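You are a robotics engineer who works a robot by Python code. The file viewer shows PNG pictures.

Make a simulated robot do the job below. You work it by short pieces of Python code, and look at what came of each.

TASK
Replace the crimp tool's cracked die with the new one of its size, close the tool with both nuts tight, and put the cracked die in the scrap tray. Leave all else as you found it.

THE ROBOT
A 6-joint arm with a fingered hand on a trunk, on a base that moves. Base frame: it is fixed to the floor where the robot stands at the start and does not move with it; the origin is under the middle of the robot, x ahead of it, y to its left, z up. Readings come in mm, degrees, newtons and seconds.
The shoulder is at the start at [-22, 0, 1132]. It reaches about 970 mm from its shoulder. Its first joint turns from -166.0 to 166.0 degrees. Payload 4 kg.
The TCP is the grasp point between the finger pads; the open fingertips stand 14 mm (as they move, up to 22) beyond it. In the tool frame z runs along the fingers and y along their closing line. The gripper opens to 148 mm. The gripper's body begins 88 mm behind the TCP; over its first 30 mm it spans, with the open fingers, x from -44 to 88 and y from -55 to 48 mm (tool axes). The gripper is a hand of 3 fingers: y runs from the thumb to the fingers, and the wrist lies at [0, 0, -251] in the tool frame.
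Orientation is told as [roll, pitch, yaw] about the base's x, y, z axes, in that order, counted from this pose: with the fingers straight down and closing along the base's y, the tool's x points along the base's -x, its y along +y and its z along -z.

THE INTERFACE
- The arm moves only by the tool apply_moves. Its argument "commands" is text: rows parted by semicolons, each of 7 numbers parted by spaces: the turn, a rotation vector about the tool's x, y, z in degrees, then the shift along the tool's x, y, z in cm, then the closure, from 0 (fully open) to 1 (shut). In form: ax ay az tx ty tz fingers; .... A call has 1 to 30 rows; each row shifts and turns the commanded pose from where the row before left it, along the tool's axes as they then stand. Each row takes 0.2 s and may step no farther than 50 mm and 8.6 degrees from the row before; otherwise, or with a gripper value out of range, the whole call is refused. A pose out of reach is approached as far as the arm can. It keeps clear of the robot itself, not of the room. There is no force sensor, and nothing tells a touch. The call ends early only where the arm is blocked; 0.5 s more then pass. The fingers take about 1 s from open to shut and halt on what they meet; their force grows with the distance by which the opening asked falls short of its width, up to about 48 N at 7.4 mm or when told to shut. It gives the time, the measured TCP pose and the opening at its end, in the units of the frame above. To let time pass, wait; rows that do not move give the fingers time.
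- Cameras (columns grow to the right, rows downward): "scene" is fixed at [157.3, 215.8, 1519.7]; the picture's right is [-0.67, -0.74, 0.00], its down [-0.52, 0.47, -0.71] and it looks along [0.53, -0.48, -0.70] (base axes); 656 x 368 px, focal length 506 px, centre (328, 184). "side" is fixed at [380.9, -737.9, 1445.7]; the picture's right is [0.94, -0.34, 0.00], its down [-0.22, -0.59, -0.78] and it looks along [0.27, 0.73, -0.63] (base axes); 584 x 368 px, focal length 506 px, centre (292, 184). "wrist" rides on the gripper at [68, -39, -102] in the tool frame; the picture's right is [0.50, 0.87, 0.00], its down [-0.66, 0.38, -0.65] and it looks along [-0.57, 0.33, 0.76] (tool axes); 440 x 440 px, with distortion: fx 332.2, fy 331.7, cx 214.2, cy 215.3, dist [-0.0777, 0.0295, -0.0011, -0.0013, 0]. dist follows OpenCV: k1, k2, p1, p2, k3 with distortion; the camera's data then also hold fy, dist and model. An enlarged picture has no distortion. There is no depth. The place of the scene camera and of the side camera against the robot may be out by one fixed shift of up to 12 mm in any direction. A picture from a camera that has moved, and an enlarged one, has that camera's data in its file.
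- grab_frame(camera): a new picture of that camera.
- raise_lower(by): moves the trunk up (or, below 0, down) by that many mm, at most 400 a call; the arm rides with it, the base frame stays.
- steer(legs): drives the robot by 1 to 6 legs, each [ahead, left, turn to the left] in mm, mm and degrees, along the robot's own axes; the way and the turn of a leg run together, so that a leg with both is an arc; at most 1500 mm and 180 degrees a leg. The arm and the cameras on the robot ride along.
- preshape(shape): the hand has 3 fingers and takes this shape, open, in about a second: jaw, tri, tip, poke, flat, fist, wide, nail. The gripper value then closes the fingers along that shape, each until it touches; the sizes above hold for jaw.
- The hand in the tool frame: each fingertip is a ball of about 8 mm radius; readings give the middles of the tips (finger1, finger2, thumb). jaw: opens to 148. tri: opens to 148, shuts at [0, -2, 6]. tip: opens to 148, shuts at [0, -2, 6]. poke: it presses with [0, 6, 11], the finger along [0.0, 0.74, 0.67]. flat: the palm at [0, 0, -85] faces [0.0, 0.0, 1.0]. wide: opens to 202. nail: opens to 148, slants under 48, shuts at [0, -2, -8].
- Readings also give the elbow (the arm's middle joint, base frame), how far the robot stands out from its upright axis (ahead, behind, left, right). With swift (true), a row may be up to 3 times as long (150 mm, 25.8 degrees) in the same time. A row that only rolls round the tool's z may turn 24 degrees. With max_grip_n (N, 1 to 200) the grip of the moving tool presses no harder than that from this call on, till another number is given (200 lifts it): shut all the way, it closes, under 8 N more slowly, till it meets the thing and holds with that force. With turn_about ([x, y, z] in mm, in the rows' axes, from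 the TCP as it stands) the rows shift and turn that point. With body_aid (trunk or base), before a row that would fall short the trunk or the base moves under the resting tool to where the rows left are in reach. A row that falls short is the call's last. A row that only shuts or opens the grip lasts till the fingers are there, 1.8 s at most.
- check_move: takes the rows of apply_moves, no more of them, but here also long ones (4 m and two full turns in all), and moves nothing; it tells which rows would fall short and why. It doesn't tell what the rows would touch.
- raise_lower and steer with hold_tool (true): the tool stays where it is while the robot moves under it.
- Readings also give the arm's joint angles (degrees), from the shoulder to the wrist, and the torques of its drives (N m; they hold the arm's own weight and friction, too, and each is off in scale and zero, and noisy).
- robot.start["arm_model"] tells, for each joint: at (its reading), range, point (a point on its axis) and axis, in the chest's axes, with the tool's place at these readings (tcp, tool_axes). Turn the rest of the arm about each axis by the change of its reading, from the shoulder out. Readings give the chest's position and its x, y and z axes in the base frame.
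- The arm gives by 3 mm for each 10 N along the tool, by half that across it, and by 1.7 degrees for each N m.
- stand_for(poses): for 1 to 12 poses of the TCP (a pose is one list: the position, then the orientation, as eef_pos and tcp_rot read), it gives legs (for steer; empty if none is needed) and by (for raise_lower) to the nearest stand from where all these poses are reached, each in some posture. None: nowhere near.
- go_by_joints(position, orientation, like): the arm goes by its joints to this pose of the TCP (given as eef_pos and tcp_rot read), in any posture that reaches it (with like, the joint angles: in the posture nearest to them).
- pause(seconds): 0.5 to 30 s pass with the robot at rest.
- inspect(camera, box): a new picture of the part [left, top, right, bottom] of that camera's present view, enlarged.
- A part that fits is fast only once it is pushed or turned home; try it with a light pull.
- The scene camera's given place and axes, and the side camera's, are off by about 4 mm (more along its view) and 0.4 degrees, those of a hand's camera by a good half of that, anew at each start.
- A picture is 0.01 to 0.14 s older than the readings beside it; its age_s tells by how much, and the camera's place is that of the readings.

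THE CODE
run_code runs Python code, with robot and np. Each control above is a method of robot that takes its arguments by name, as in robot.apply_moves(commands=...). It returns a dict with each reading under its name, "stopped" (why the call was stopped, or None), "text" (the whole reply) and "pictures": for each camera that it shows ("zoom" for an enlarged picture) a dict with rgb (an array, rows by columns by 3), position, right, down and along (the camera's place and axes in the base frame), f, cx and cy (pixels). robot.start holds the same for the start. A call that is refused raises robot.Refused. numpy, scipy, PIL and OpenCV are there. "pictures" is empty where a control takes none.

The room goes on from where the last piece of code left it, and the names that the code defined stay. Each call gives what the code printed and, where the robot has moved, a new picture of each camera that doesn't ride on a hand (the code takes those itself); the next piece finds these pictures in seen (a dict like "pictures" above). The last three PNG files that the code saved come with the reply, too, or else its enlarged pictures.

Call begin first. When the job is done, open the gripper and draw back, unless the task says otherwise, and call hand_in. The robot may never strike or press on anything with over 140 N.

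Request:
begin()

```text
The code runs in /workdir/runs/start0.
time: 0.0
eef_pos: [275.8, -310.6, 966.3]
tcp_rot: [0.0, 0.1, 0.1]
width: 147.8
shape: jaw
fingertips: [[70.8, 40.9, 5.8], [-70.3, 41.0, 5.5], [0.4, -82.0, 6.2]]
joint angles: [47.3, 18.3, 0.0, 117.6, 8.3, 39.5, -143.5]
joint torques: [3.45, -14.44, 0.03, -5.18, 0.06, 0.11, 0.2]
elbow: [124.0, -112.8, 1461.7]
trunk travel left (down, up): [-281.0, 36.0]
robot x, y, heading: [-4.1, 3.6, -0.0]
stands out: [359.0, 273.0, 366.0, 401.0]
chest position: [-51.6, 0.1, 1135.8]
chest axes: [[0.9921, 0.0, -0.1255], [0.0, 1.0, 0.0], [0.1255, 0.0, 0.9921]]
at 0 s; pictures: scene, side
```

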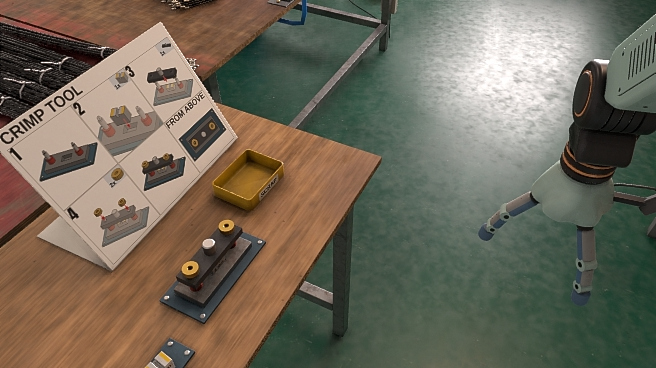

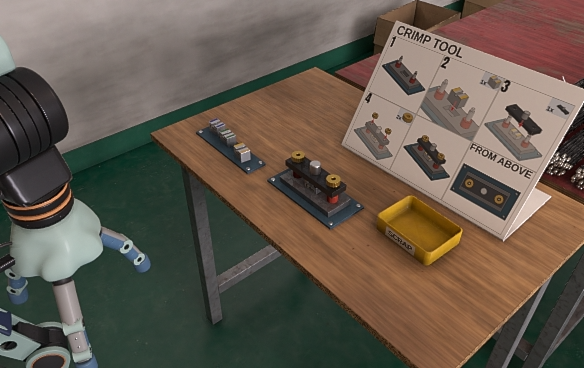

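```python
from PIL import Image
import json
print({k:(v if k not in('pictures',) else None) for k,v in robot.start.items()})
def sv(p,name):
    Image.fromarray(p['rgb']).save(name)
def zoom(cam,box,name):
    r=robot.inspect(camera=cam,box=box)
    p=r['pictures']['zoom']; sv(p,name); return p
z1=zoom('side',[340,15,584,245],'a.png')
z2=zoom('side',[255,135,375,235],'b.png')
z3=zoom('side',[185,105,275,185],'c.png')
print(z1['rgb'].shape, {k:v for k,v in z1.items() if k!='rgb'})
```

```text
{'stopped': None, 'text': 'time: 0.0\neef_pos: [275.8, -310.6, 966.3]\ntcp_rot: [0.0, 0.1, 0.1]\nwidth: 147.8\nshape: jaw\nfingertips: [[70.8, 40.9, 5.8], [-70.3, 41.0, 5.5], [0.4, -82.0, 6.2]]\njoint angles: [47.3, 18.3, 0.0, 117.6, 8.3, 39.5, -143.5]\njoint torques: [3.45, -14.44, 0.03, -5.18, 0.06, 0.11, 0.2]\nelbow: [124.0, -112.8, 1461.7]\ntrunk travel left (down, up): [-281.0, 36.0]\nrobot x, y, heading: [-4.1, 3.6, -0.0]\nstands out: [359.0, 273.0, 366.0, 401.0]\nchest position: [-51.6, 0.1, 1135.8]\nchest axes: [[0.9921, 0.0, -0.1255], [0.0, 1.0, 0.0], [0.1255, 0.0, 0.9921]]', 'time': 0.0, 'eef_pos': [275.8, -310.6, 966.3], 'tcp_rot': [0.0, 0.1, 0.1], 'width': 147.8, 'shape': 'jaw', 'fingertips': [[70.8, 40.9, 5.8], [-70.3, 41.0, 5.5], [0.4, -82.0, 6.2]], 'joint angles': [47.3, 18.3, 0.0, 117.6, 8.3, 39.5, -143.5], 'joint torques': [3.45, -14.44, 0.03, -5.18, 0.06, 0.11, 0.2], 'elbow': [124.0, -112.8, 1461.7], 'trunk travel left (down, up)': [-281.0, 36.0], 'robot x, y, heading': [-4.1, 3.6, -0.0], 'stands out': [359.0, 273.0, 366.0, 401.0], 'chest position': [-51.6, 0.1, 1135.8], 'chest axes': [[0.9921, 0.0, -0.1255], [0.0, 1.0, 0.0], [0.1255, 0.0, 0.9921]], 'pictures': None, 'arm_model': {'at': [47.29, 18.35, 0.0, 117.56, 8.34, 39.48, -143.52], 'range': [[-164.0, 164.0], [-84.0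, 118.0], [0.0, 0.0], [2.0, 147.0], [-164.0, 164.0], [-115.0, 115.0], [-172.0, 172.0]], 'point': [[30.0, 0.0, -167.5], [30.0, 0.0, 0.0], [54.0, -26.0, 106.6], [134.4, -113.1, 343.4], [205.1, -189.7, 290.4], [316.0, -309.9, 121.7], [324.8, -309.9, 52.2]], 'axis': [[0.0, 0.0, -1.0], [0.7348, 0.6783, 0.0], [0.0, 0.0, 0.0], [0.7348, 0.6783, 0.0], [0.472, -0.5113, -0.7182], [0.7977, 0.5945, 0.101], [0.1256, -0.0001, -0.9921]], 'slides': [False, False, False, False, False, False, False], 'tcp': [347.5, -309.9, -127.0], 'tool_axes': [[-0.9921, 0.0001, -0.1256], [0.0001, 1.0, 0.0], [0.1256, -0.0001, -0.9921]]}}
(368, 584, 3) {'position': array([ 380.9, -737.9, 1445.7]), 'right': array([ 0.9394, -0.3428,  0.    ]), 'down': array([-0.2161, -0.5922, -0.7762]), 'along': array([ 0.2661,  0.7292, -0.6304]), 'f': 808.9, 'cx': 116.8, 'cy': 270.4, 'age_s': 0.106}
at 0 s; pictures: a.png, b.png, c.png
```

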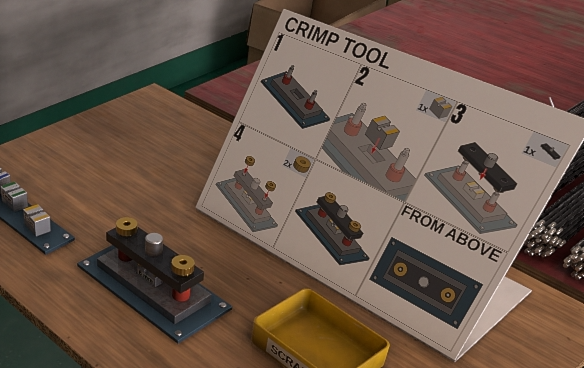

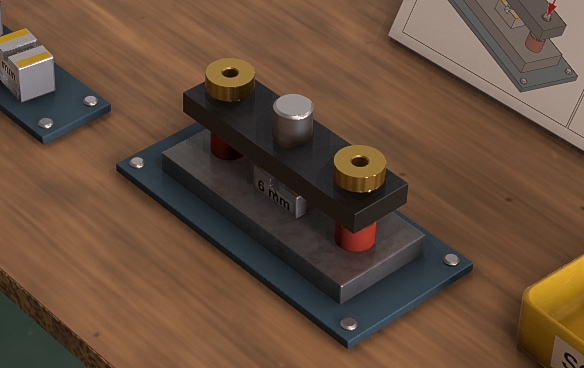

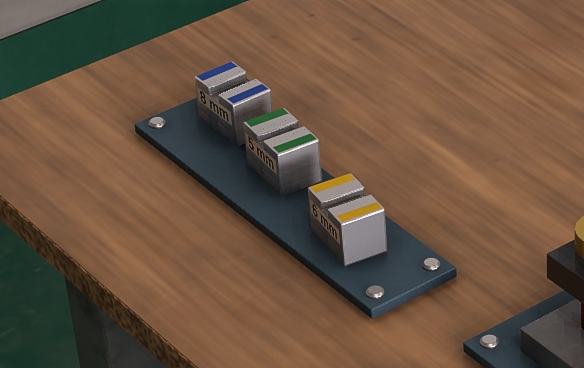

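```python
z1=zoom('side',[375,30,495,130],'a.png')
z2=zoom('side',[470,60,584,170],'b.png')
z3=zoom('side',[345,85,465,185],'c.png')
```

```text
at 0 s; pictures: a.png, b.png, c.png
```

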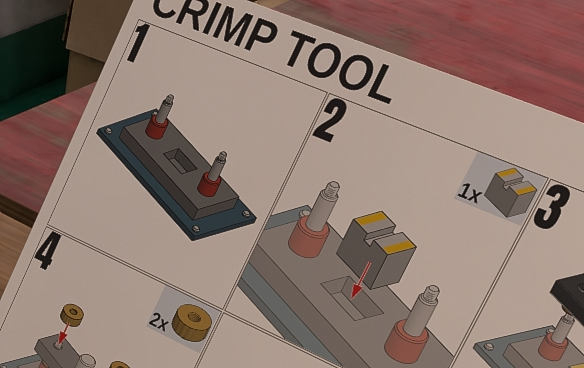

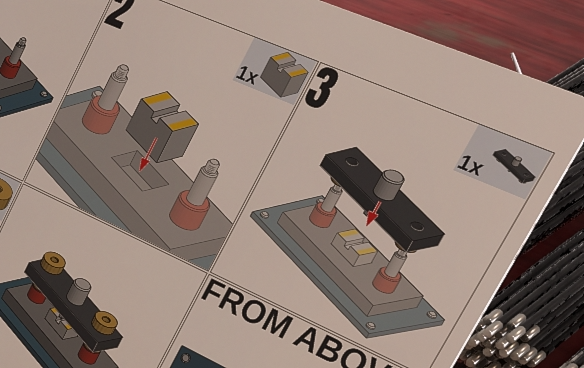

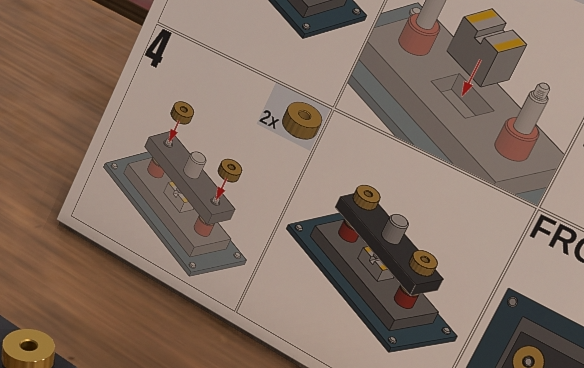

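```python
z4=zoom('scene',[150,205,280,330],'a.png')
z5=zoom('scene',[80,60,240,170],'b.png')
z6=zoom('side',[440,140,540,230],'c.png')
```

```text
at 0 s; pictures: a.png, b.png, c.png
```

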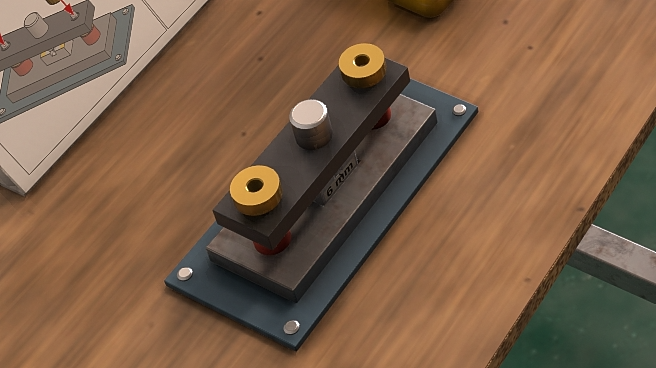

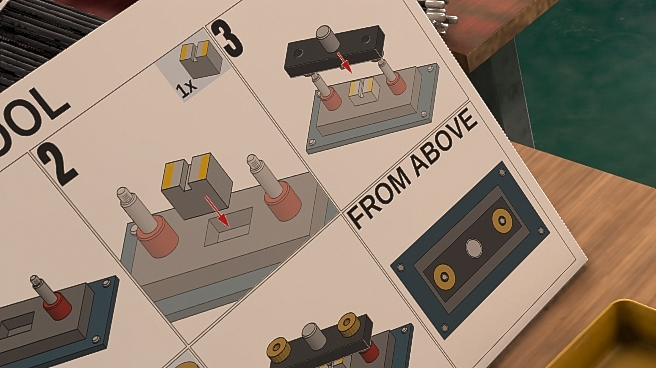

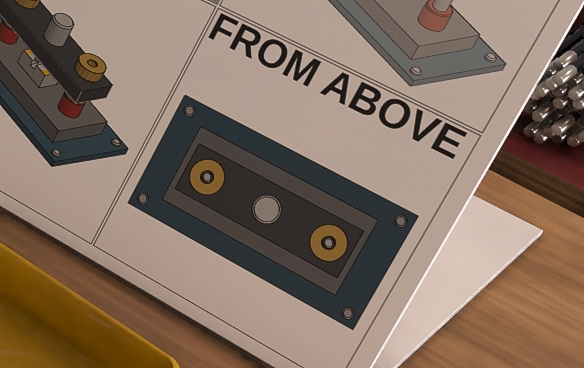

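```python
import cv2
from scipy.spatial.transform import Rotation as Rot
np.set_printoptions(precision=2,suppress=True,linewidth=150)
def ray(p,uv):
    u,v=uv
    if p.get('dist') is not None and np.any(p.get('dist')):
        K=np.array([[p['f'],0,p['cx']],[0,p.get('fy',p['f']),p['cy']],[0,0,1.]])
        x,y=cv2.undistortPoints(np.array([[[u,v]]],float),K,np.array(p['dist'],float))[0,0]
    else:
        x=(u-p['cx'])/p['f']; y=(v-p['cy'])/p.get('fy',p['f'])
    d=np.array(p['along'])+x*np.array(p['right'])+y*np.array(p['down'])
    return np.array(p['position'],float),d/np.linalg.norm(d)
def tri(*obs):
    A=np.zeros((3,3));b=np.zeros(3);rs=[]
    for p,uv in obs:
        o,d=ray(p,uv);M=np.eye(3)-np.outer(d,d);A+=M;b+=M@o;rs.append((o,M))
    X=np.linalg.solve(A,b)
    return X,[round(float(np.linalg.norm(M@(X-o))),2) for o,M in rs]
def onz(p,uv,z):
    o,d=ray(p,uv);return o+d*(z-o[2])/d[2]
def proj(p,X):
    X=np.array(X,float)-np.array(p['position']);c=np.array([X@p['right'],X@p['down'],X@p['along']])
    if p.get('dist') is not None and np.any(p.get('dist')):
        K=np.array([[p['f'],0,p['cx']],[0,p.get('fy',p['f']),p['cy']],[0,0,1.]])
        return cv2.projectPoints(c[None],np.zeros(3),np.zeros(3),K,np.array(p['dist'],float))[0][0,0]
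    return np.array([p['cx']+p['f']*c[0]/c[2],p['cy']+p.get('fy',p['f'])*c[1]/c[2]])
S=zoom('side',[255,135,375,235],'a.png')
C=zoom('scene',[150,205,280,330],'b.png')
pts={'nutL':((230,73),(255,185)),'nutR':((360,162),(362,60)),'knob':((293,106),(309,112)),
'rivFL':((137,162),(291,326)),'rivFR':((349,323),(459,109)),'cFL':((117,167),(296,346)),'cFR':((349,343),(478,106))}
for k,(a,b) in pts.items(): print(k,tri((S,a),(C,b)))
r=robot.grab_frame(camera='wrist');W=r['pictures']['wrist'];sv(W,'c.png');print({k:v for k,v in W.items() if k!='rgb'})
```

```text
nutL (array([681.39,  52.81, 834.37]), [2.03, 2.03])
nutR (array([718.67, -44.16, 833.47]), [1.49, 1.49])
knob (array([699.76,   4.  , 841.25]), [1.6, 1.6])
rivFL (array([631.81,  73.37, 769.1 ]), [1.82, 1.82])
rivFR (array([695.24, -92.19, 767.56]), [1.1, 1.1])
cFL (array([620.93,  77.42, 765.52]), [1.58, 1.58])
cFR (array([ 690.48, -103.77,  765.2 ]), [0.93, 0.93])
{'position': array([ 208.5, -350.7, 1068.6]), 'right': array([-0.5 ,  0.87,  0.  ]), 'down': array([0.66, 0.38, 0.65]), 'along': array([ 0.57,  0.33, -0.76]), 'f': 332.2, 'cx': 214.2, 'cy': 215.3, 'fy': 331.7, 'dist': array([-0.08,  0.03, -0.  , -0.  ,  0.  ]), 'model': 'radial', 'age_s': 0.044}
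at 0 s; pictures: a.png, b.png, c.png
```

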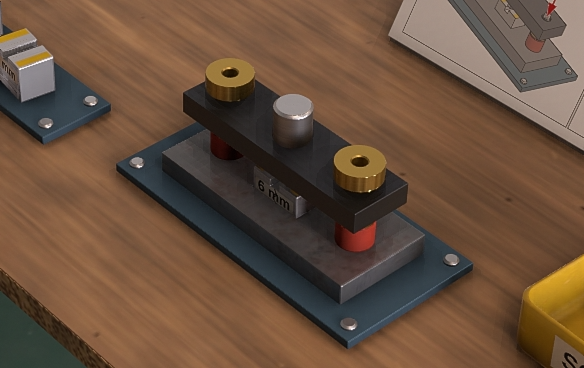

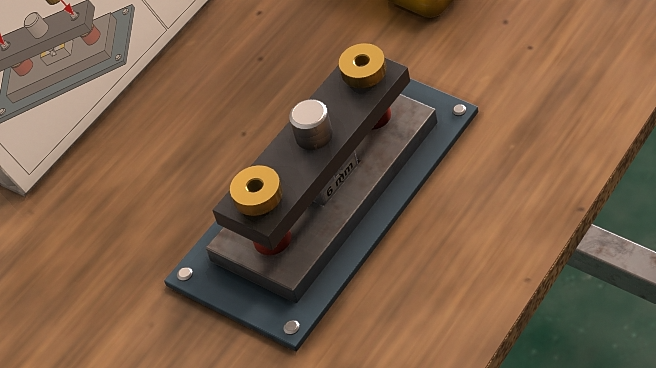

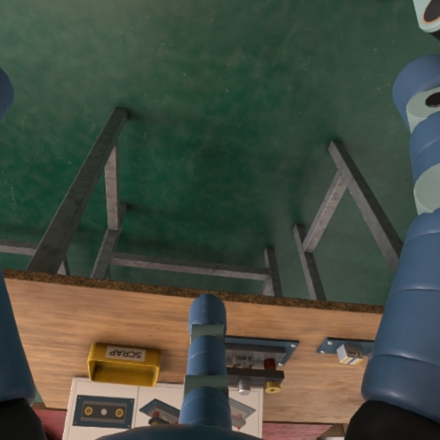

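```python
S0=robot.start['pictures']['side'];C0=robot.start['pictures']['scene']
zt=760
for n,uv in {'tblFL':(151,132),'tblBL':(316,67),'tblF':(410,367),'boardL':(342,145),'boardR':(503,238),'boardBack':(551,198)}.items(): print(n,onz(S0,uv,zt))
for n,uv in {'tblFR':(382,157),'tblBR':(215,103),'tblF':(247,367),'boardL':(111,270)}.items(): print(n,onz(C0,uv,zt))
print('board top L',tri((S0,(397,21)),(C0,(0,140))))
print('board top R',tri((S0,(584,88)),(C0,(160,22))))
R3=zoom('side',[185,105,275,185],'a.png')
for n,uv in {'d6':(347,198),'d5':(281,131),'d8':(233,84)}.items(): print(n,onz(R3,uv,792))
T1=zoom('side',[365,185,475,275],'b.png');T2=zoom('scene',[200,140,300,220],'c.png')
print(robot.stand_for(poses=[[681,53,830,0,0,21],[719,-44,830,0,0,21],[640,190,790,0,0,21],[780,-200,830,0,0,21]]))
```

```text
tblFL [413.66 365.26 760.  ]
tblBL [929.64 555.16 760.  ]
tblF [ 687.23 -410.78  760.  ]
boardL [832.44 152.68 760.  ]
boardR [ 991.44 -235.29  760.  ]
boardBack [1160.78 -172.89  760.  ]
tblFR [ 712.03 -447.47  760.  ]
tblBR [1140.8  -280.92  760.  ]
tblF [510.89  68.24 760.  ]
boardL [827.89 145.09 760.  ]
board top L (array([ 956.05,  189.19, 1022.82]), [9.04, 9.04])
board top R (array([1116.76, -180.04, 1025.66]), [1.57, 1.57])
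d6 [595.1  177.26 792.  ]
d5 [579.61 245.96 792.  ]
d8 [567.13 297.87 792.  ]
{'stopped': None, 'text': 'legs: [[225.0, -150.0, 0.0]]\nby: 0.0', 'legs': [[225.0, -150.0, 0.0]], 'by': 0.0, 'pictures': {}}
at 0 s; pictures: scene, side, a.png, b.png, c.png
```

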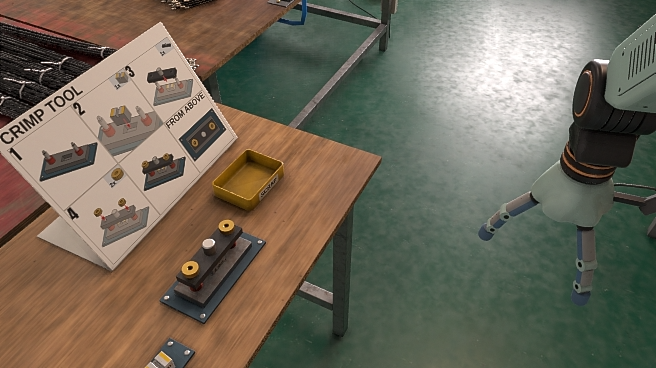

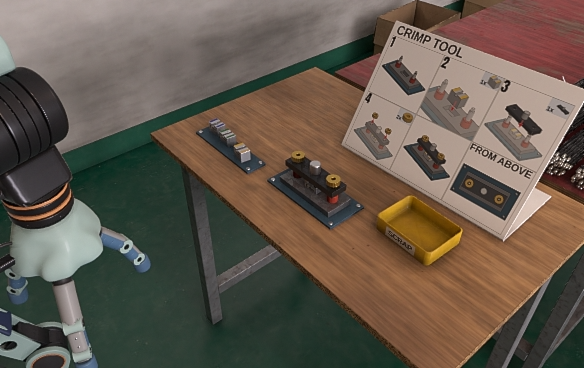

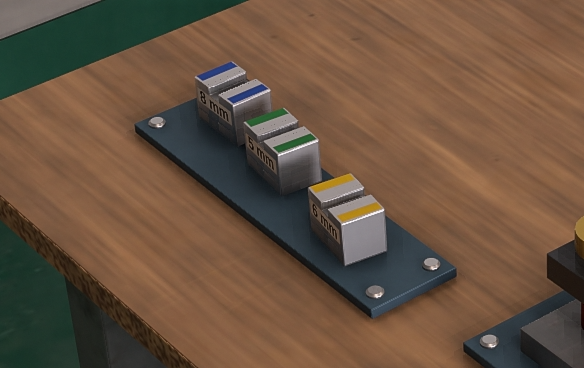

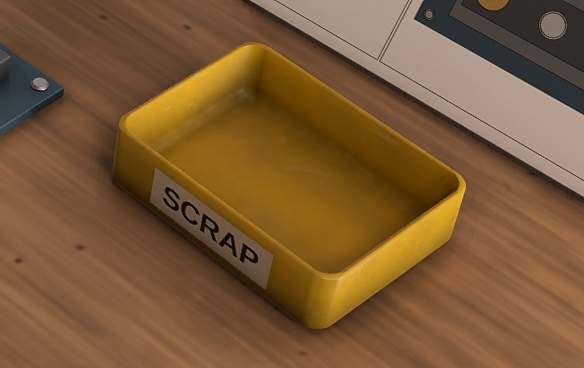

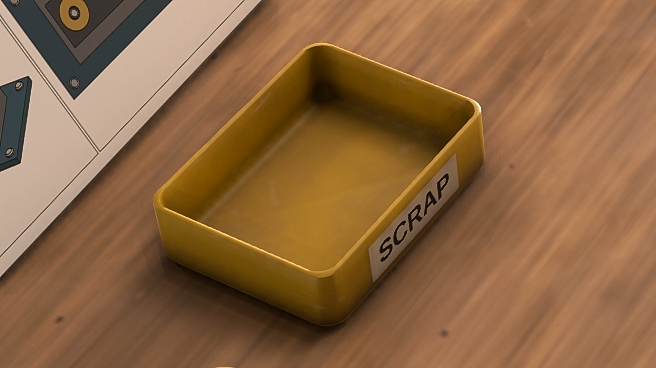

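```python
for sh in ['jaw','tri','tip','nail']:
    r=robot.preshape(shape=sh); print(sh, r['width'], r['fingertips'])
    for c in [0.3,0.5,0.6,0.7,0.8,0.9,1.0]:
        r=robot.apply_moves(commands=f"0 0 0 0 0 0 {c}")
        print('  ',c,r['width'],r['fingertips'],r['time'])
r=robot.preshape(shape='jaw')
print(r['text'])
```

```text
jaw 147.8 [[70.8, 40.9, 5.8], [-70.3, 41.0, 5.5], [0.4, -82.0, 6.2]]
   0.3 100.3 [[51.3, 30.5, 5.7], [-51.6, 30.4, 6.2], [-0.1, -59.3, 6.0]] 2.4
   0.5 72.2 [[38.0, 22.3, 6.4], [-37.9, 22.1, 6.1], [0.2, -43.8, 4.7]] 3.5
   0.6 57.8 [[30.6, 18.3, 5.3], [-31.2, 17.7, 4.8], [0.8, -37.4, 5.9]] 4.6
   0.7 43.6 [[25.1, 14.7, 5.2], [-25.1, 14.7, 4.9], [-0.1, -28.7, 4.3]] 5.7
   0.8 24.1 [[9.6, 4.6, 2.0], [-10.1, 5.2, 1.7], [-0.1, -15.2, 3.3]] 6.8
   0.9 15.7 [[12.8, 6.4, 5.3], [-13.1, 7.0, 5.2], [0.1, -14.7, 6.4]] 7.8
   1.0 0.0 [[4.8, 3.5, 5.7], [-5.4, 3.1, 5.4], [-0.2, -4.0, 6.3]] 8.8
tri 143.0 [[65.2, 37.1, 8.9], [-65.0, 36.8, 9.1], [0.4, -76.0, 8.6]]
   0.3 103.6 [[51.6, 28.9, 6.3], [-52.4, 28.6, 6.4], [-0.3, -60.4, 6.2]] 11.2
   0.5 70.1 [[36.0, 21.1, 5.1], [-35.9, 21.1, 5.8], [0.1, -43.3, 5.4]] 12.6
   0.6 58.8 [[31.3, 18.7, 6.2], [-31.4, 19.1, 6.2], [-0.3, -36.7, 6.2]] 13.9
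   0.7 44.6 [[26.4, 15.2, 6.5], [-24.6, 14.6, 6.3], [-0.3, -29.8, 5.9]] 15.2
   0.8 27.9 [[19.3, 10.9, 6.7], [-19.5, 11.2, 5.8], [0.2, -22.7, 6.0]] 16.6
   0.9 15.2 [[13.6, 6.2, 6.5], [-12.8, 7.2, 5.7], [-0.1, -15.2, 6.6]] 17.6
   1.0 0.1 [[5.0, 3.9, 5.0], [-4.8, 2.9, 4.6], [0.0, -4.4, 5.2]] 18.8
tip 135.6 [[65.5, 36.8, 7.9], [-65.0, 37.3, 8.6], [-0.1, -78.4, 6.5]]
   0.3 102.9 [[52.0, 29.0, 6.6], [-51.8, 30.0, 6.1], [-0.4, -59.8, 6.4]] 21.2
   0.5 71.6 [[37.5, 21.7, 5.7], [-38.0, 21.8, 6.3], [0.2, -43.7, 6.2]] 22.5
   0.6 57.6 [[33.3, 18.8, 5.9], [-32.2, 18.5, 6.1], [0.4, -38.0, 6.4]] 23.4
   0.7 43.9 [[24.6, 14.8, 6.3], [-26.4, 14.3, 5.3], [-0.3, -30.0, 6.1]] 24.2
   0.8 29.8 [[19.3, 11.6, 5.0], [-19.6, 10.7, 6.2], [0.5, -22.6, 5.9]] 25.5
   0.9 14.7 [[9.4, 5.3, 3.9], [-10.3, 5.6, 3.3], [0.0, -13.6, 5.6]] 26.6
   1.0 0.2 [[4.1, 3.9, 5.9], [-5.2, 4.4, 4.8], [-0.4, -5.2, 5.1]] 27.7
nail 138.4 [[66.9, 37.6, 6.3], [-65.8, 38.8, 7.8], [-0.4, -74.8, 9.5]]
   0.3 102.7 [[50.6, 29.6, 5.6], [-51.0, 29.2, 6.1], [0.3, -59.9, 5.5]] 30.2
   0.5 72.1 [[38.6, 22.0, 5.7], [-38.7, 22.5, 6.3], [-0.4, -44.8, 5.8]] 31.3
   0.6 57.0 [[32.0, 18.4, -0.9], [-33.0, 18.8, -1.7], [0.3, -38.0, -1.9]] 32.5
   0.7 42.4 [[24.9, 13.6, -9.4], [-24.7, 13.4, -8.5], [0.5, -31.1, -8.7]] 33.8
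   0.8 27.4 [[19.0, 10.8, -8.6], [-18.6, 11.3, -7.5], [0.5, -22.8, -8.1]] 35.1
   0.9 13.7 [[10.8, 6.0, -9.8], [-10.3, 5.6, -10.1], [-0.2, -13.8, -8.7]] 36.0
   1.0 0.0 [[6.5, 3.8, -8.3], [-6.2, 3.5, -8.0], [-0.1, -5.0, -8.4]] 37.1
time: 38.0
eef_pos: [275.8, -310.6, 966.3]
tcp_rot: [0.0, 0.1, 0.1]
width: 146.8
shape: jaw
fingertips: [[68.1, 38.7, 6.7], [-68.5, 40.0, 8.0], [0.4, -80.0, 7.0]]
joint angles: [47.3, 18.3, 0.0, 117.6, 8.3, 39.5, -143.5]
joint torques: [3.18, -14.53, 0.14, -5.46, 0.02, 0.0, 0.14]
elbow: [124.0, -112.8, 1461.7]
trunk travel left (down, up): [-281.0, 36.0]
robot x, y, heading: [-4.1, 3.6, -0.0]
stands out: [357.0, 273.0, 366.0, 400.0]
chest position: [-51.6, 0.1, 1135.8]
chest axes: [[0.9921, 0.0, -0.1255], [0.0, 1.0, 0.0], [0.1255, 0.0, 0.9921]]
at 38 s; pictures: scene, side
```

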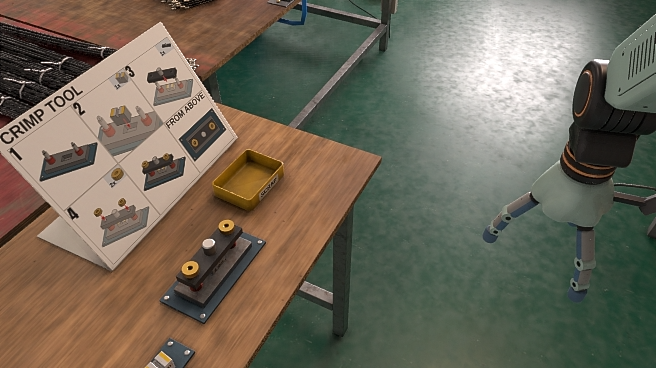

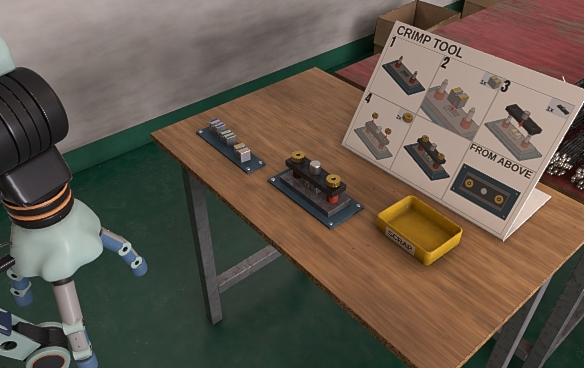

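```python
r=robot.steer(legs=[[0,0,20],[150,-245,0]])
print(r['text'])
```

```text
time: 42.0
eef_pos: [591.4, -369.3, 965.4]
tcp_rot: [-0.1, 0.0, 20.3]
width: 147.3
shape: jaw
fingertips: [[70.6, 41.0, 5.9], [-71.5, 40.6, 5.7], [-0.1, -81.2, 5.8]]
joint angles: [47.3, 18.3, 0.0, 117.6, 8.4, 39.5, -143.5]
joint torques: [2.87, -13.82, 0.55, -5.46, 0.03, -0.12, 0.17]
elbow: [381.8, -237.0, 1458.1]
trunk travel left (down, up): [-281.0, 36.0]
robot x, y, heading: [227.0, -172.9, 20.3]
stands out: [359.0, 274.0, 367.0, 400.0]
chest position: [176.7, -192.0, 1135.4]
chest axes: [[0.9304, 0.3445, -0.1253], [-0.3473, 0.9377, -0.0007], [0.1173, 0.0442, 0.9921]]
at 42 s; pictures: scene, side
```

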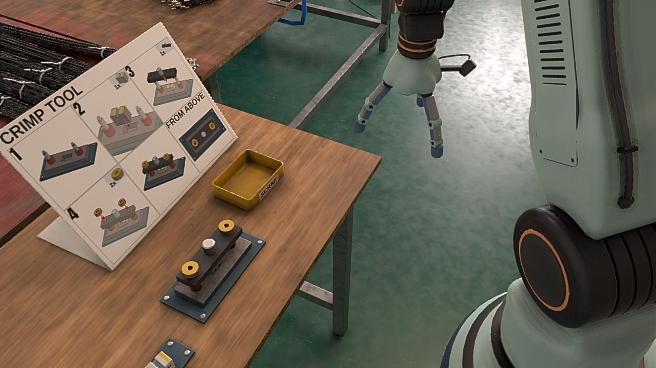

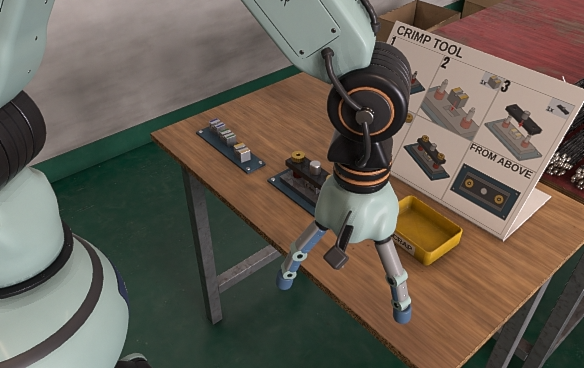

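```python
R0=np.diag([-1.,1,-1])
def Rm(rpy): return Rot.from_euler('xyz',rpy,degrees=True).as_matrix()@R0
st={'r':r,'p':np.array(r['eef_pos'],float),'R':Rm(r['tcp_rot']),'g':0.0,'yaw':r['tcp_rot'][2]}
def sync(r=None):
    r=r or st['r']; st['r']=r; st['p']=np.array(r['eef_pos'],float); st['R']=Rm(r['tcp_rot'])
    y=r['tcp_rot'][2]; st['yaw']=y+360*round((st['yaw']-y)/360)
def brief(r=None):
    r=r or st['r']
    print('t',r['time'],'pos',r['eef_pos'],'rot',r['tcp_rot'],'w',r['width'],'j7',r['joint angles'][-1],'err',np.round(np.array(r['eef_pos'])-st['p'],1),'stop',r['stopped'])
def rows_to(wps):
    p,R=st['p'].copy(),st['R'].copy();rows=[]
    for (P,RR,g,yaw) in wps:
        rv=Rot.from_matrix(R.T@RR).as_rotvec(degrees=True); d=R.T@(P-p)/10
        rows.append(' '.join('%.4f'%x for x in [*rv,*d,g])); p,R=P,RR
    return rows
def run(wps,**kw):
    for i in range(0,len(wps),30):
        ch=wps[i:i+30]
        r=robot.apply_moves(commands='; '.join(rows_to(ch)),**kw)
        st['r']=r; st['p'],st['R'],st['g'],st['yaw']=ch[-1][0].copy(),ch[-1][1].copy(),ch[-1][2],ch[-1][3]
        if r['stopped']:
            print('STOPPED',r['stopped']); print(r['text']); sync(r); raise RuntimeError('stopped')
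    return r
def go(p=None,yaw=None,g=None,dz=0,step=25,astep=8,tilt=(0,0),hold=0,q=False,**kw):
    P=st['p'].copy() if p is None else np.array([st['p'][i] if p[i] is None else p[i] for i in range(3)],float)
    P[2]+=dz
    Y=st['yaw'] if yaw is None else yaw; G=st['g'] if g is None else g
    n=int(max(1,np.ceil(np.linalg.norm(P-st['p'])/step),np.ceil(abs(Y-st['yaw'])/astep)))
    wps=[]
    T=Rot.from_rotvec([tilt[0],tilt[1],0],degrees=True).as_matrix()
    for i in range(1,n+1):
        s=i/n; y=st['yaw']+(Y-st['yaw'])*s
        wps.append((st['p']+(P-st['p'])*s,T@Rm([0,0,y]),G,y))
    wps+= [wps[-1]]*hold
    r=run(wps,**kw)
    if not q: brief(r)
    return r
def wrist(name=None,scale=2):
    r=robot.grab_frame(camera='wrist');p=r['pictures']['wrist']
    p['tcp']=np.array(st['r']['eef_pos']);p['rot']=np.array(st['r']['tcp_rot'])
    if name: Image.fromarray(p['rgb']).resize((440*scale,440*scale),Image.BICUBIC).save(name)
    return p
go([700,4,930],yaw=20)
print(st['r']['text'])
W1=wrist('a.png'); print({k:repr(v) for k,v in W1.items() if k!='rgb'})
```

```text
t 45.6 pos [703.7, 3.0, 932.6] rot [-0.2, 0.1, 20.3] w 147.3 j7 -89.7 err [ 3.7 -1.   2.6] stop None
time: 45.6
eef_pos: [703.7, 3.0, 932.6]
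tcp_rot: [-0.2, 0.1, 20.3]
width: 147.3
shape: jaw
fingertips: [[70.6, 41.0, 5.9], [-71.5, 40.6, 5.7], [-0.1, -81.2, 5.8]]
joint angles: [-0.2, 31.1, 0.0, 97.0, -0.2, 44.8, -89.7]
joint torques: [2.27, -19.16, 0.89, -5.83, 0.17, 0.01, 0.12]
elbow: [451.7, -89.7, 1404.1]
joints allow a turn about the tool's z of: [260.0, -80.0]
trunk travel left (down, up): [-281.0, 36.0]
robot x, y, heading: [227.3, -173.1, 20.3]
stands out: [592.0, 273.0, 366.0, 260.0]
chest position: [176.0, -193.0, 1134.9]
chest axes: [[0.9303, 0.3446, -0.1255], [-0.3473, 0.9377, 0.0], [0.1177, 0.0436, 0.9921]]
{'position': 'array([ 652.9,  -58.1, 1034.6])', 'right': 'array([-0.77,  0.64, -0.  ])', 'down': 'array([0.48, 0.58, 0.65])', 'along': 'array([ 0.42,  0.5 , -0.76])', 'f': '332.2', 'cx': '214.2', 'cy': '215.3', 'fy': '331.7', 'dist': 'array([-0.08,  0.03, -0.  , -0.  ,  0.  ])', 'model': "'radial'", 'age_s': '0.037', 'tcp': 'array([703.7,   3. , 932.6])', 'rot': 'array([-0.2,  0.1, 20.3])'}
at 46 s; pictures: scene, side, a.png
```

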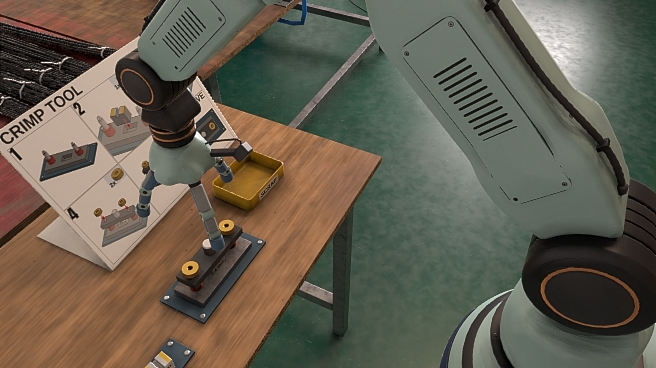

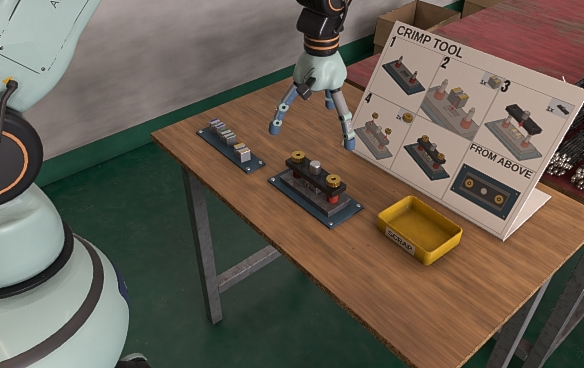

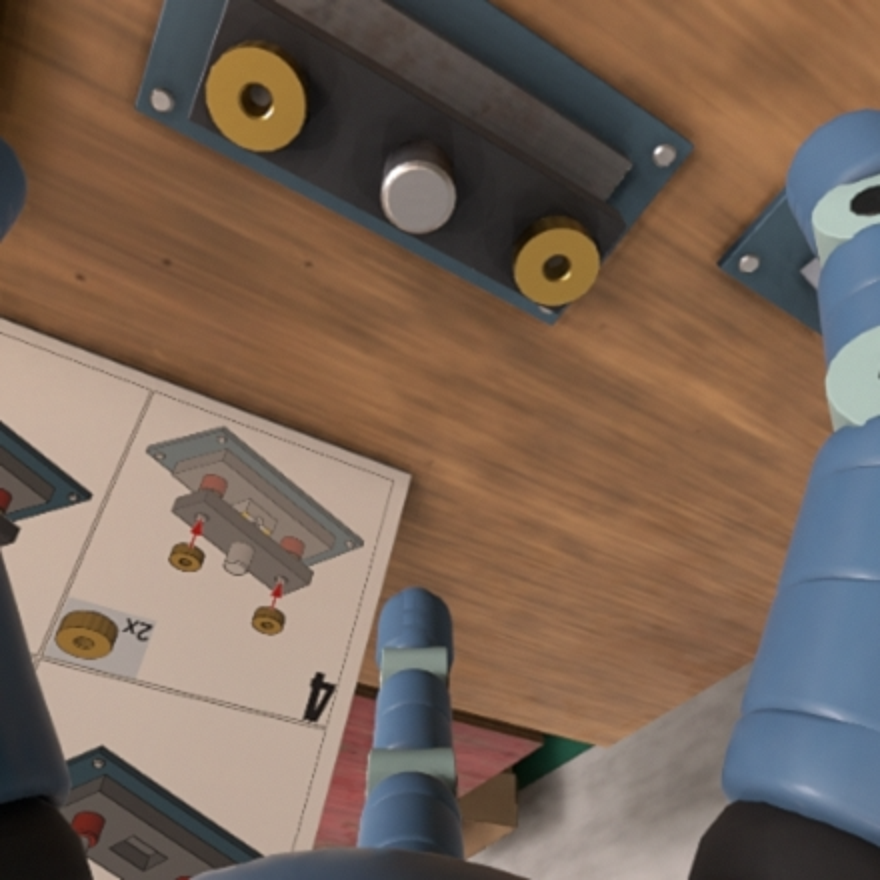

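```python
np.set_printoptions(precision=3,suppress=True,linewidth=150)
sync()
views=[]
def wz(box,name=None):
    r=robot.inspect(camera='wrist',box=[float(b) for b in box]);p=r['pictures']['zoom']
    p['tcp']=np.array(st['r']['eef_pos']);p['rot']=np.array(st['r']['tcp_rot'])
    if name: sv(p,name)
    return p
def wzat(W,X,half,name=None):
    u,v=proj(W,X)
    u=np.clip(u,half,440-half);v=np.clip(v,half,440-half)
    return wz([round(u-half),round(v-half),round(u+half),round(v+half)],name)
def sheet(ims,name,cols=3):
    ims=[i['rgb'] if isinstance(i,dict) else i for i in ims]
    h=max(i.shape[0] for i in ims);w=max(i.shape[1] for i in ims)
    rows=(len(ims)+cols-1)//cols
    o=np.zeros((rows*h,cols*w,3),np.uint8)
    for k,i in enumerate(ims): o[(k//cols)*h:(k//cols)*h+i.shape[0],(k%cols)*w:(k%cols)*w+i.shape[1]]=i
    Image.fromarray(o).save(name)
NL=np.array([681.4,52.8,834]);NR=np.array([718.7,-44.2,834]);KN=np.array([700,4,841.])
for y in [80,20,-40,-100,-160,-220]:
    go([700,4,885],yaw=y,hold=2)
    W=wrist()
    views.append({'W':W,'NL':wzat(W,NL,60),'NR':wzat(W,NR,60),'KN':wzat(W,KN,60)})
sheet([v['W'] for v in views],'a.png')
sheet([v['NL'] for v in views],'b.png')
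sheet([v['NR'] for v in views],'c.png')
print({k:repr(v) for k,v in views[0]['NL'].items() if k!='rgb'})
```

```text
t 47.8 pos [698.6, 4.4, 884.0] rot [0.3, -0.2, 79.5] w 147.3 j7 -149.1 err [-1.4  0.4 -1. ] stop None
t 49.9 pos [698.4, 4.3, 883.8] rot [0.3, -0.3, 19.5] w 147.3 j7 -89.0 err [-1.6  0.3 -1.2] stop None
t 52.0 pos [697.9, 3.7, 885.0] rot [0.1, 0.1, -40.6] w 147.3 j7 -28.7 err [-2.1 -0.3  0. ] stop None
t 54.1 pos [697.9, 4.4, 883.0] rot [-0.1, 0.0, -100.6] w 147.3 j7 31.3 err [-2.1  0.4 -2. ] stop None
t 56.2 pos [697.6, 3.6, 884.9] rot [-0.2, 0.1, -160.4] w 147.3 j7 91.0 err [-2.4 -0.4 -0.1] stop None
t 58.3 pos [697.7, 4.9, 883.3] rot [-0.3, -0.3, 139.8] w 147.3 j7 150.7 err [-2.3  0.9 -1.7] stop None
{'position': 'array([724.5, -69.4, 986.1])', 'right': 'array([-0.942, -0.334,  0.003])', 'down': 'array([-0.251,  0.712,  0.656])', 'along': 'array([-0.221,  0.618, -0.755])', 'f': '1209.7', 'cx': '224.0', 'cy': '232.0', 'age_s': '0.049', 'tcp': 'array([698.6,   4.4, 884. ])', 'rot': 'array([ 0.3, -0.2, 79.5])'}
at 58 s; pictures: scene, side, a.png, b.png, c.png
```

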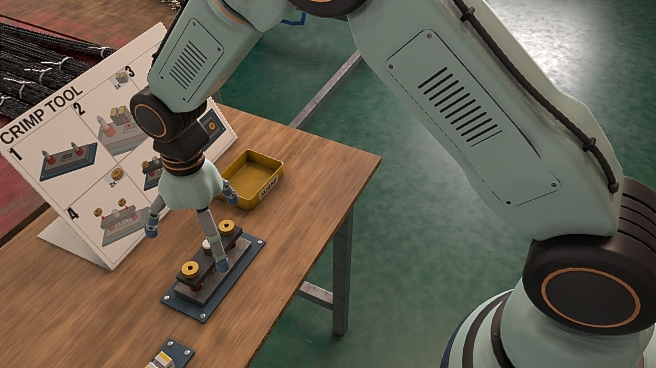

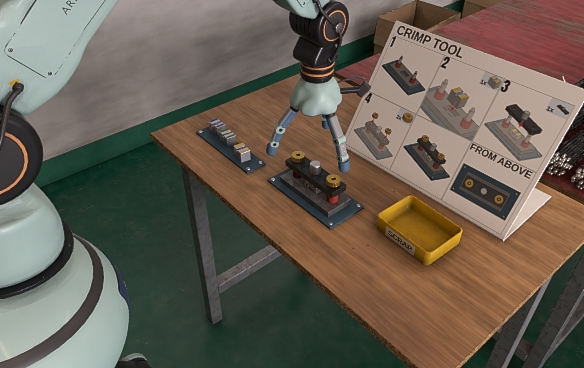

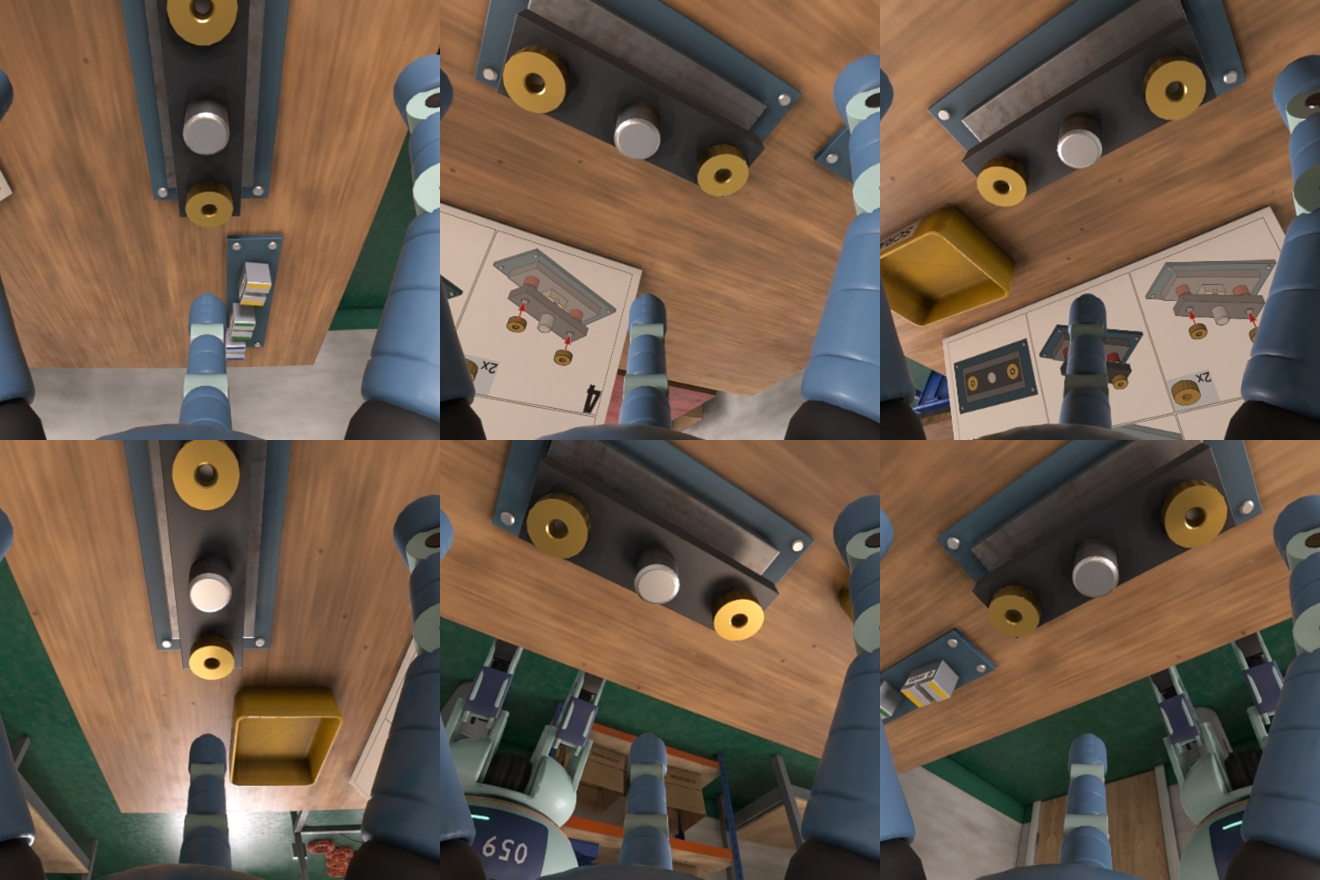

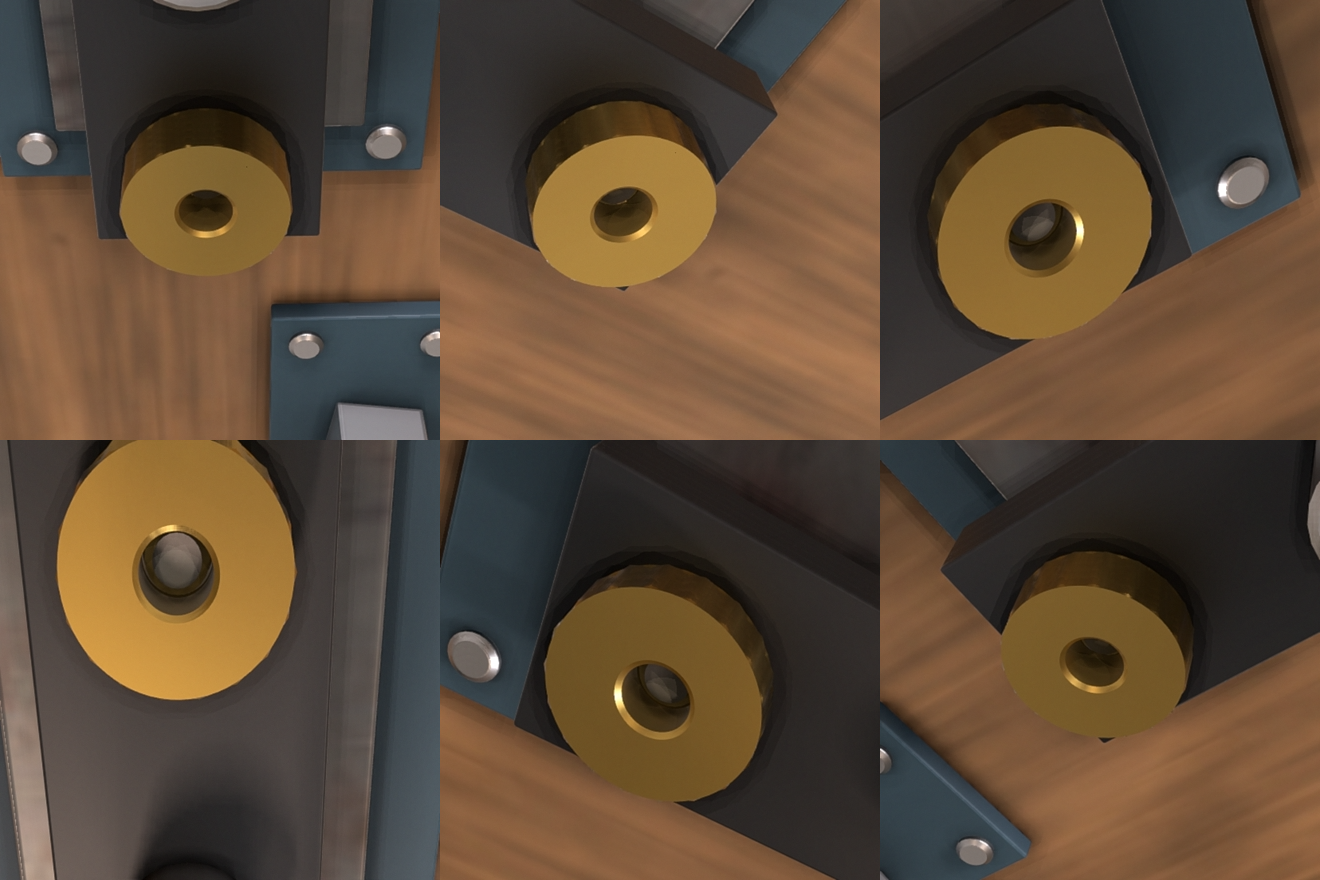

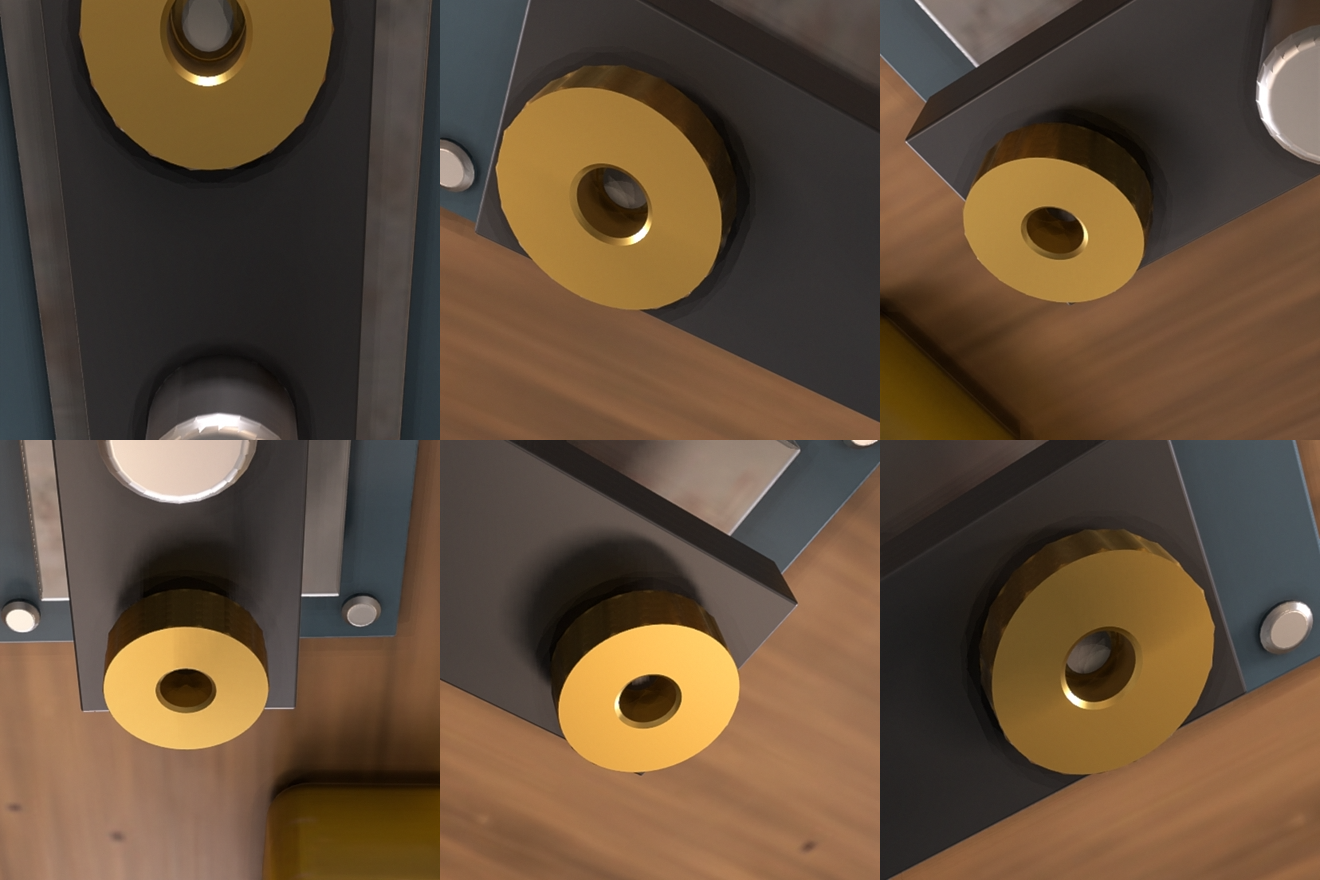

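```python
from scipy.optimize import least_squares
obs=[]
def add(p,**kw):
    for k,uv in kw.items(): obs.append((k,p,np.array(uv,float)))
v=views
add(v[0]['NL'],NL=(205,211),rFL=(385,144),rBL=(36,150),bBL=(100,238),bFL=(319,234))
add(v[1]['NL'],NL=(184,213),bFL=(336,113))
add(v[2]['NL'],NL=(164,235),rBL=(364,184),bBL=(312,254))
add(v[3]['NL'],NL=(176,133))
add(v[4]['NL'],NL=(214,258),rFL=(33,217),bFL=(75,283),bBL=(154,8))
add(v[5]['NL'],NL=(214,224),bBL=(62,130))
add(v[1]['NR'],NR=(172,203),bBR=(36,232))
add(v[2]['NR'],NR=(174,232),bFR=(26,140))
add(v[3]['NR'],NR=(185,250),rFR=(20,177),rBR=(361,171),bFR=(81,270),bBR=(296,268))
add(v[4]['NR'],NR=(209,261),bBR=(357,163))
add(v[5]['NR'],NR=(222,227),rFR=(406,188),bFR=(367,252))
add(W1,NL=(556.5/2-.25,266/2-.25),NR=(257/2-.25,99/2-.25),rFL=(664/2-.25,155/2-.25),rBR=(162/2-.25,100/2-.25))
add(v[1]['W'],rBR=(49,74),rFL=(344,100))
add(v[2]['W'],rFR=(64,115))
add(v[4]['W'],rBR=(357,106))
add(v[5]['W'],rBL=(73,103))
cal=np.zeros(6)
def corr(p,c=None):
    c=cal if c is None else c
    if 'tcp' not in p: return p
    Rt=Rm(p['rot']); q=dict(p)
    dR=Rt@Rot.from_rotvec(c[:3],degrees=True).as_matrix()@Rt.T
    for k in('right','down','along'): q[k]=dR@np.array(p[k])
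    q['position']=np.array(p['position'])+Rt@c[3:6]
    return q
def bundle(obs):
    names=sorted({o[0] for o in obs})
    X0=[tri(*[(p,uv) for k,p,uv in obs if k==n])[0] for n in names]
    def f(x):
        res=[]
        for k,p,uv in obs:
            X=x[6+3*names.index(k):9+3*names.index(k)];q=corr(p,x[:6])
            res+=list((proj(q,X)-uv)/p['f']*np.linalg.norm(X-q['position'])/0.4)
        return np.r_[res,x[:3]/0.3,x[3:6]/2.0]
    s=least_squares(f,np.r_[np.zeros(6),np.ravel(X0)])
    print('rms',np.sqrt(np.mean(s.fun[:-6]**2))*0.4,'cal',s.x[:6])
    return s.x[:6],{n:s.x[6+3*i:9+3*i] for i,n in enumerate(names)},s
cal,P,s=bundle(obs)
for k in P: print(k,P[k])
print(np.linalg.norm(P['NL']-P['NR']),np.degrees(np.arctan2(*(P['NL']-P['NR'])[[1,0]]))-90)
print(np.round(s.fun[:-6].reshape(-1,2)*0.4,1).T)
```

```text
rms 0.48081693138041115 cal [-0.394  0.06   0.02  -0.43   3.145 -0.942]
NL [682.     47.549 842.124]
NR [717.312 -47.08  842.44 ]
bBL [693.904  70.301 828.568]
bBR [740.681 -55.865 830.063]
bFL [658.003  56.589 828.841]
bFR [705.574 -69.295 828.404]
rBL [705.529  94.949 777.285]
rBR [764.852 -67.253 779.405]
rFL [634.618  67.    779.316]
rFR [694.822 -92.873 778.594]
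101.00396482194874 20.463875603728496
[[ 0.2  0.2 -0.6 -0.1  0.1 -0.2  0.1 -0.5 -0.  -0.4  0.4  0.3  0.4  0.2 -0.1  0.8  0.6 -0.9 -0.8 -0.8 -0.6  0.3  0.4 -0.4  0.6 -0.4 -0.4 -0.7  0.8
   0.2  0.1  1.   0.9  0.5  0.9 -1.3 -0.  -0.3 -0.4  0.2]
 [ 0.2 -0.  -0.   0.2  0.1 -0.   0.   0.2 -0.2  0.1 -0.2 -0.6 -0.1 -0.1 -0.7  0.3  0.5 -0.1  0.4  0.4  0.3 -0.4 -0.6  0.3 -0.8 -0.1 -1.2 -0.4  0.7
   0.3  0.4  0.4  0.6  0.3  0.3 -0.1 -0.   0.2 -0.6  0.3]]
at 58 s; pictures: none, as the robot has not moved
```

```python
def bp(p,uv,z): return onz(corr(p),uv,z)
print('nut dia',np.linalg.norm(bp(v[3]['NR'],(104,250),842.3)-bp(v[3]['NR'],(268,250),842.3)), np.linalg.norm(bp(v[0]['NL'],(120,211),842.3)-bp(v[0]['NL'],(291,211),842.3)))
print('hole',np.linalg.norm(bp(v[3]['NL'],(139,133),842.3)-bp(v[3]['NL'],(213,133),842.3)))
sheet([x['KN'] for x in views],'c.png')
def fz(cam,X,half,name=None):
    p0=robot.start['pictures'][cam];u,vv=proj(p0,np.array(X,float)-FS[cam]);H,Wd=p0['rgb'].shape[:2]
    hw=half*Wd/H
    u=np.clip(u,hw,Wd-hw);vv=np.clip(vv,half,H-half)
    r=robot.inspect(camera=cam,box=[round(u-hw),round(vv-half),round(u+hw),round(vv+half)]);p=r['pictures']['zoom']
    p['position']=np.array(p['position'])+FS[cam]
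    if name: sv(p,name)
    return p
FS={'side':np.array([0,-3.,8]),'scene':np.array([0,-3.,8])}
robot.preshape(shape='tri'); st['g']=0
go([682+2,47.5,885],yaw=-100)
go(g=0.7,hold=3)
go([None,None,868],hold=2)
print(st['r']['text'])
a=fz('side',[682,47.5,855],32);b=fz('scene',[682,47.5,855],40)
sheet([a,b],'a.png',2)
W=wrist('b.png')
```

```text
nut dia 26.677901686381727 26.759213936764823
hole 8.317279544010592
t 62.6 pos [681.5, 46.3, 886.7] rot [0.0, 0.1, -100.2] w 147.3 j7 36.8 err [-2.5 -1.2  1.7] stop None
t 65.4 pos [681.7, 46.0, 886.7] rot [0.0, 0.1, -100.5] w 43.4 j7 36.9 err [-2.3 -1.5  1.7] stop None
t 66.1 pos [681.5, 46.6, 866.9] rot [0.0, 0.1, -100.5] w 43.6 j7 37.0 err [-2.5 -0.9 -1.1] stop None
time: 66.1
eef_pos: [681.5, 46.6, 866.9]
tcp_rot: [0.0, 0.1, -100.5]
width: 43.6
shape: tri
fingertips: [[26.0, 15.0, 5.9], [-26.1, 15.0, 6.0], [0.2, -30.6, 5.9]]
joint angles: [-5.5, 37.6, 0.0, 98.1, -1.0, 37.0, 37.0]
joint torques: [1.73, -20.13, 0.27, -5.38, 0.09, -0.05, 0.14]
elbow: [466.5, -60.3, 1372.2]
joints allow a turn about the tool's z of: [130.0, -210.0]
trunk travel left (down, up): [-281.0, 36.0]
robot x, y, heading: [227.3, -173.1, 20.3]
stands out: [569.0, 273.0, 366.0, 260.0]
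chest position: [175.8, -193.1, 1134.9]
chest axes: [[0.9303, 0.3446, -0.1254], [-0.3474, 0.9377, 0.0], [0.1176, 0.0435, 0.9921]]
at 66 s; pictures: scene, side, c.png, a.png, b.png
```

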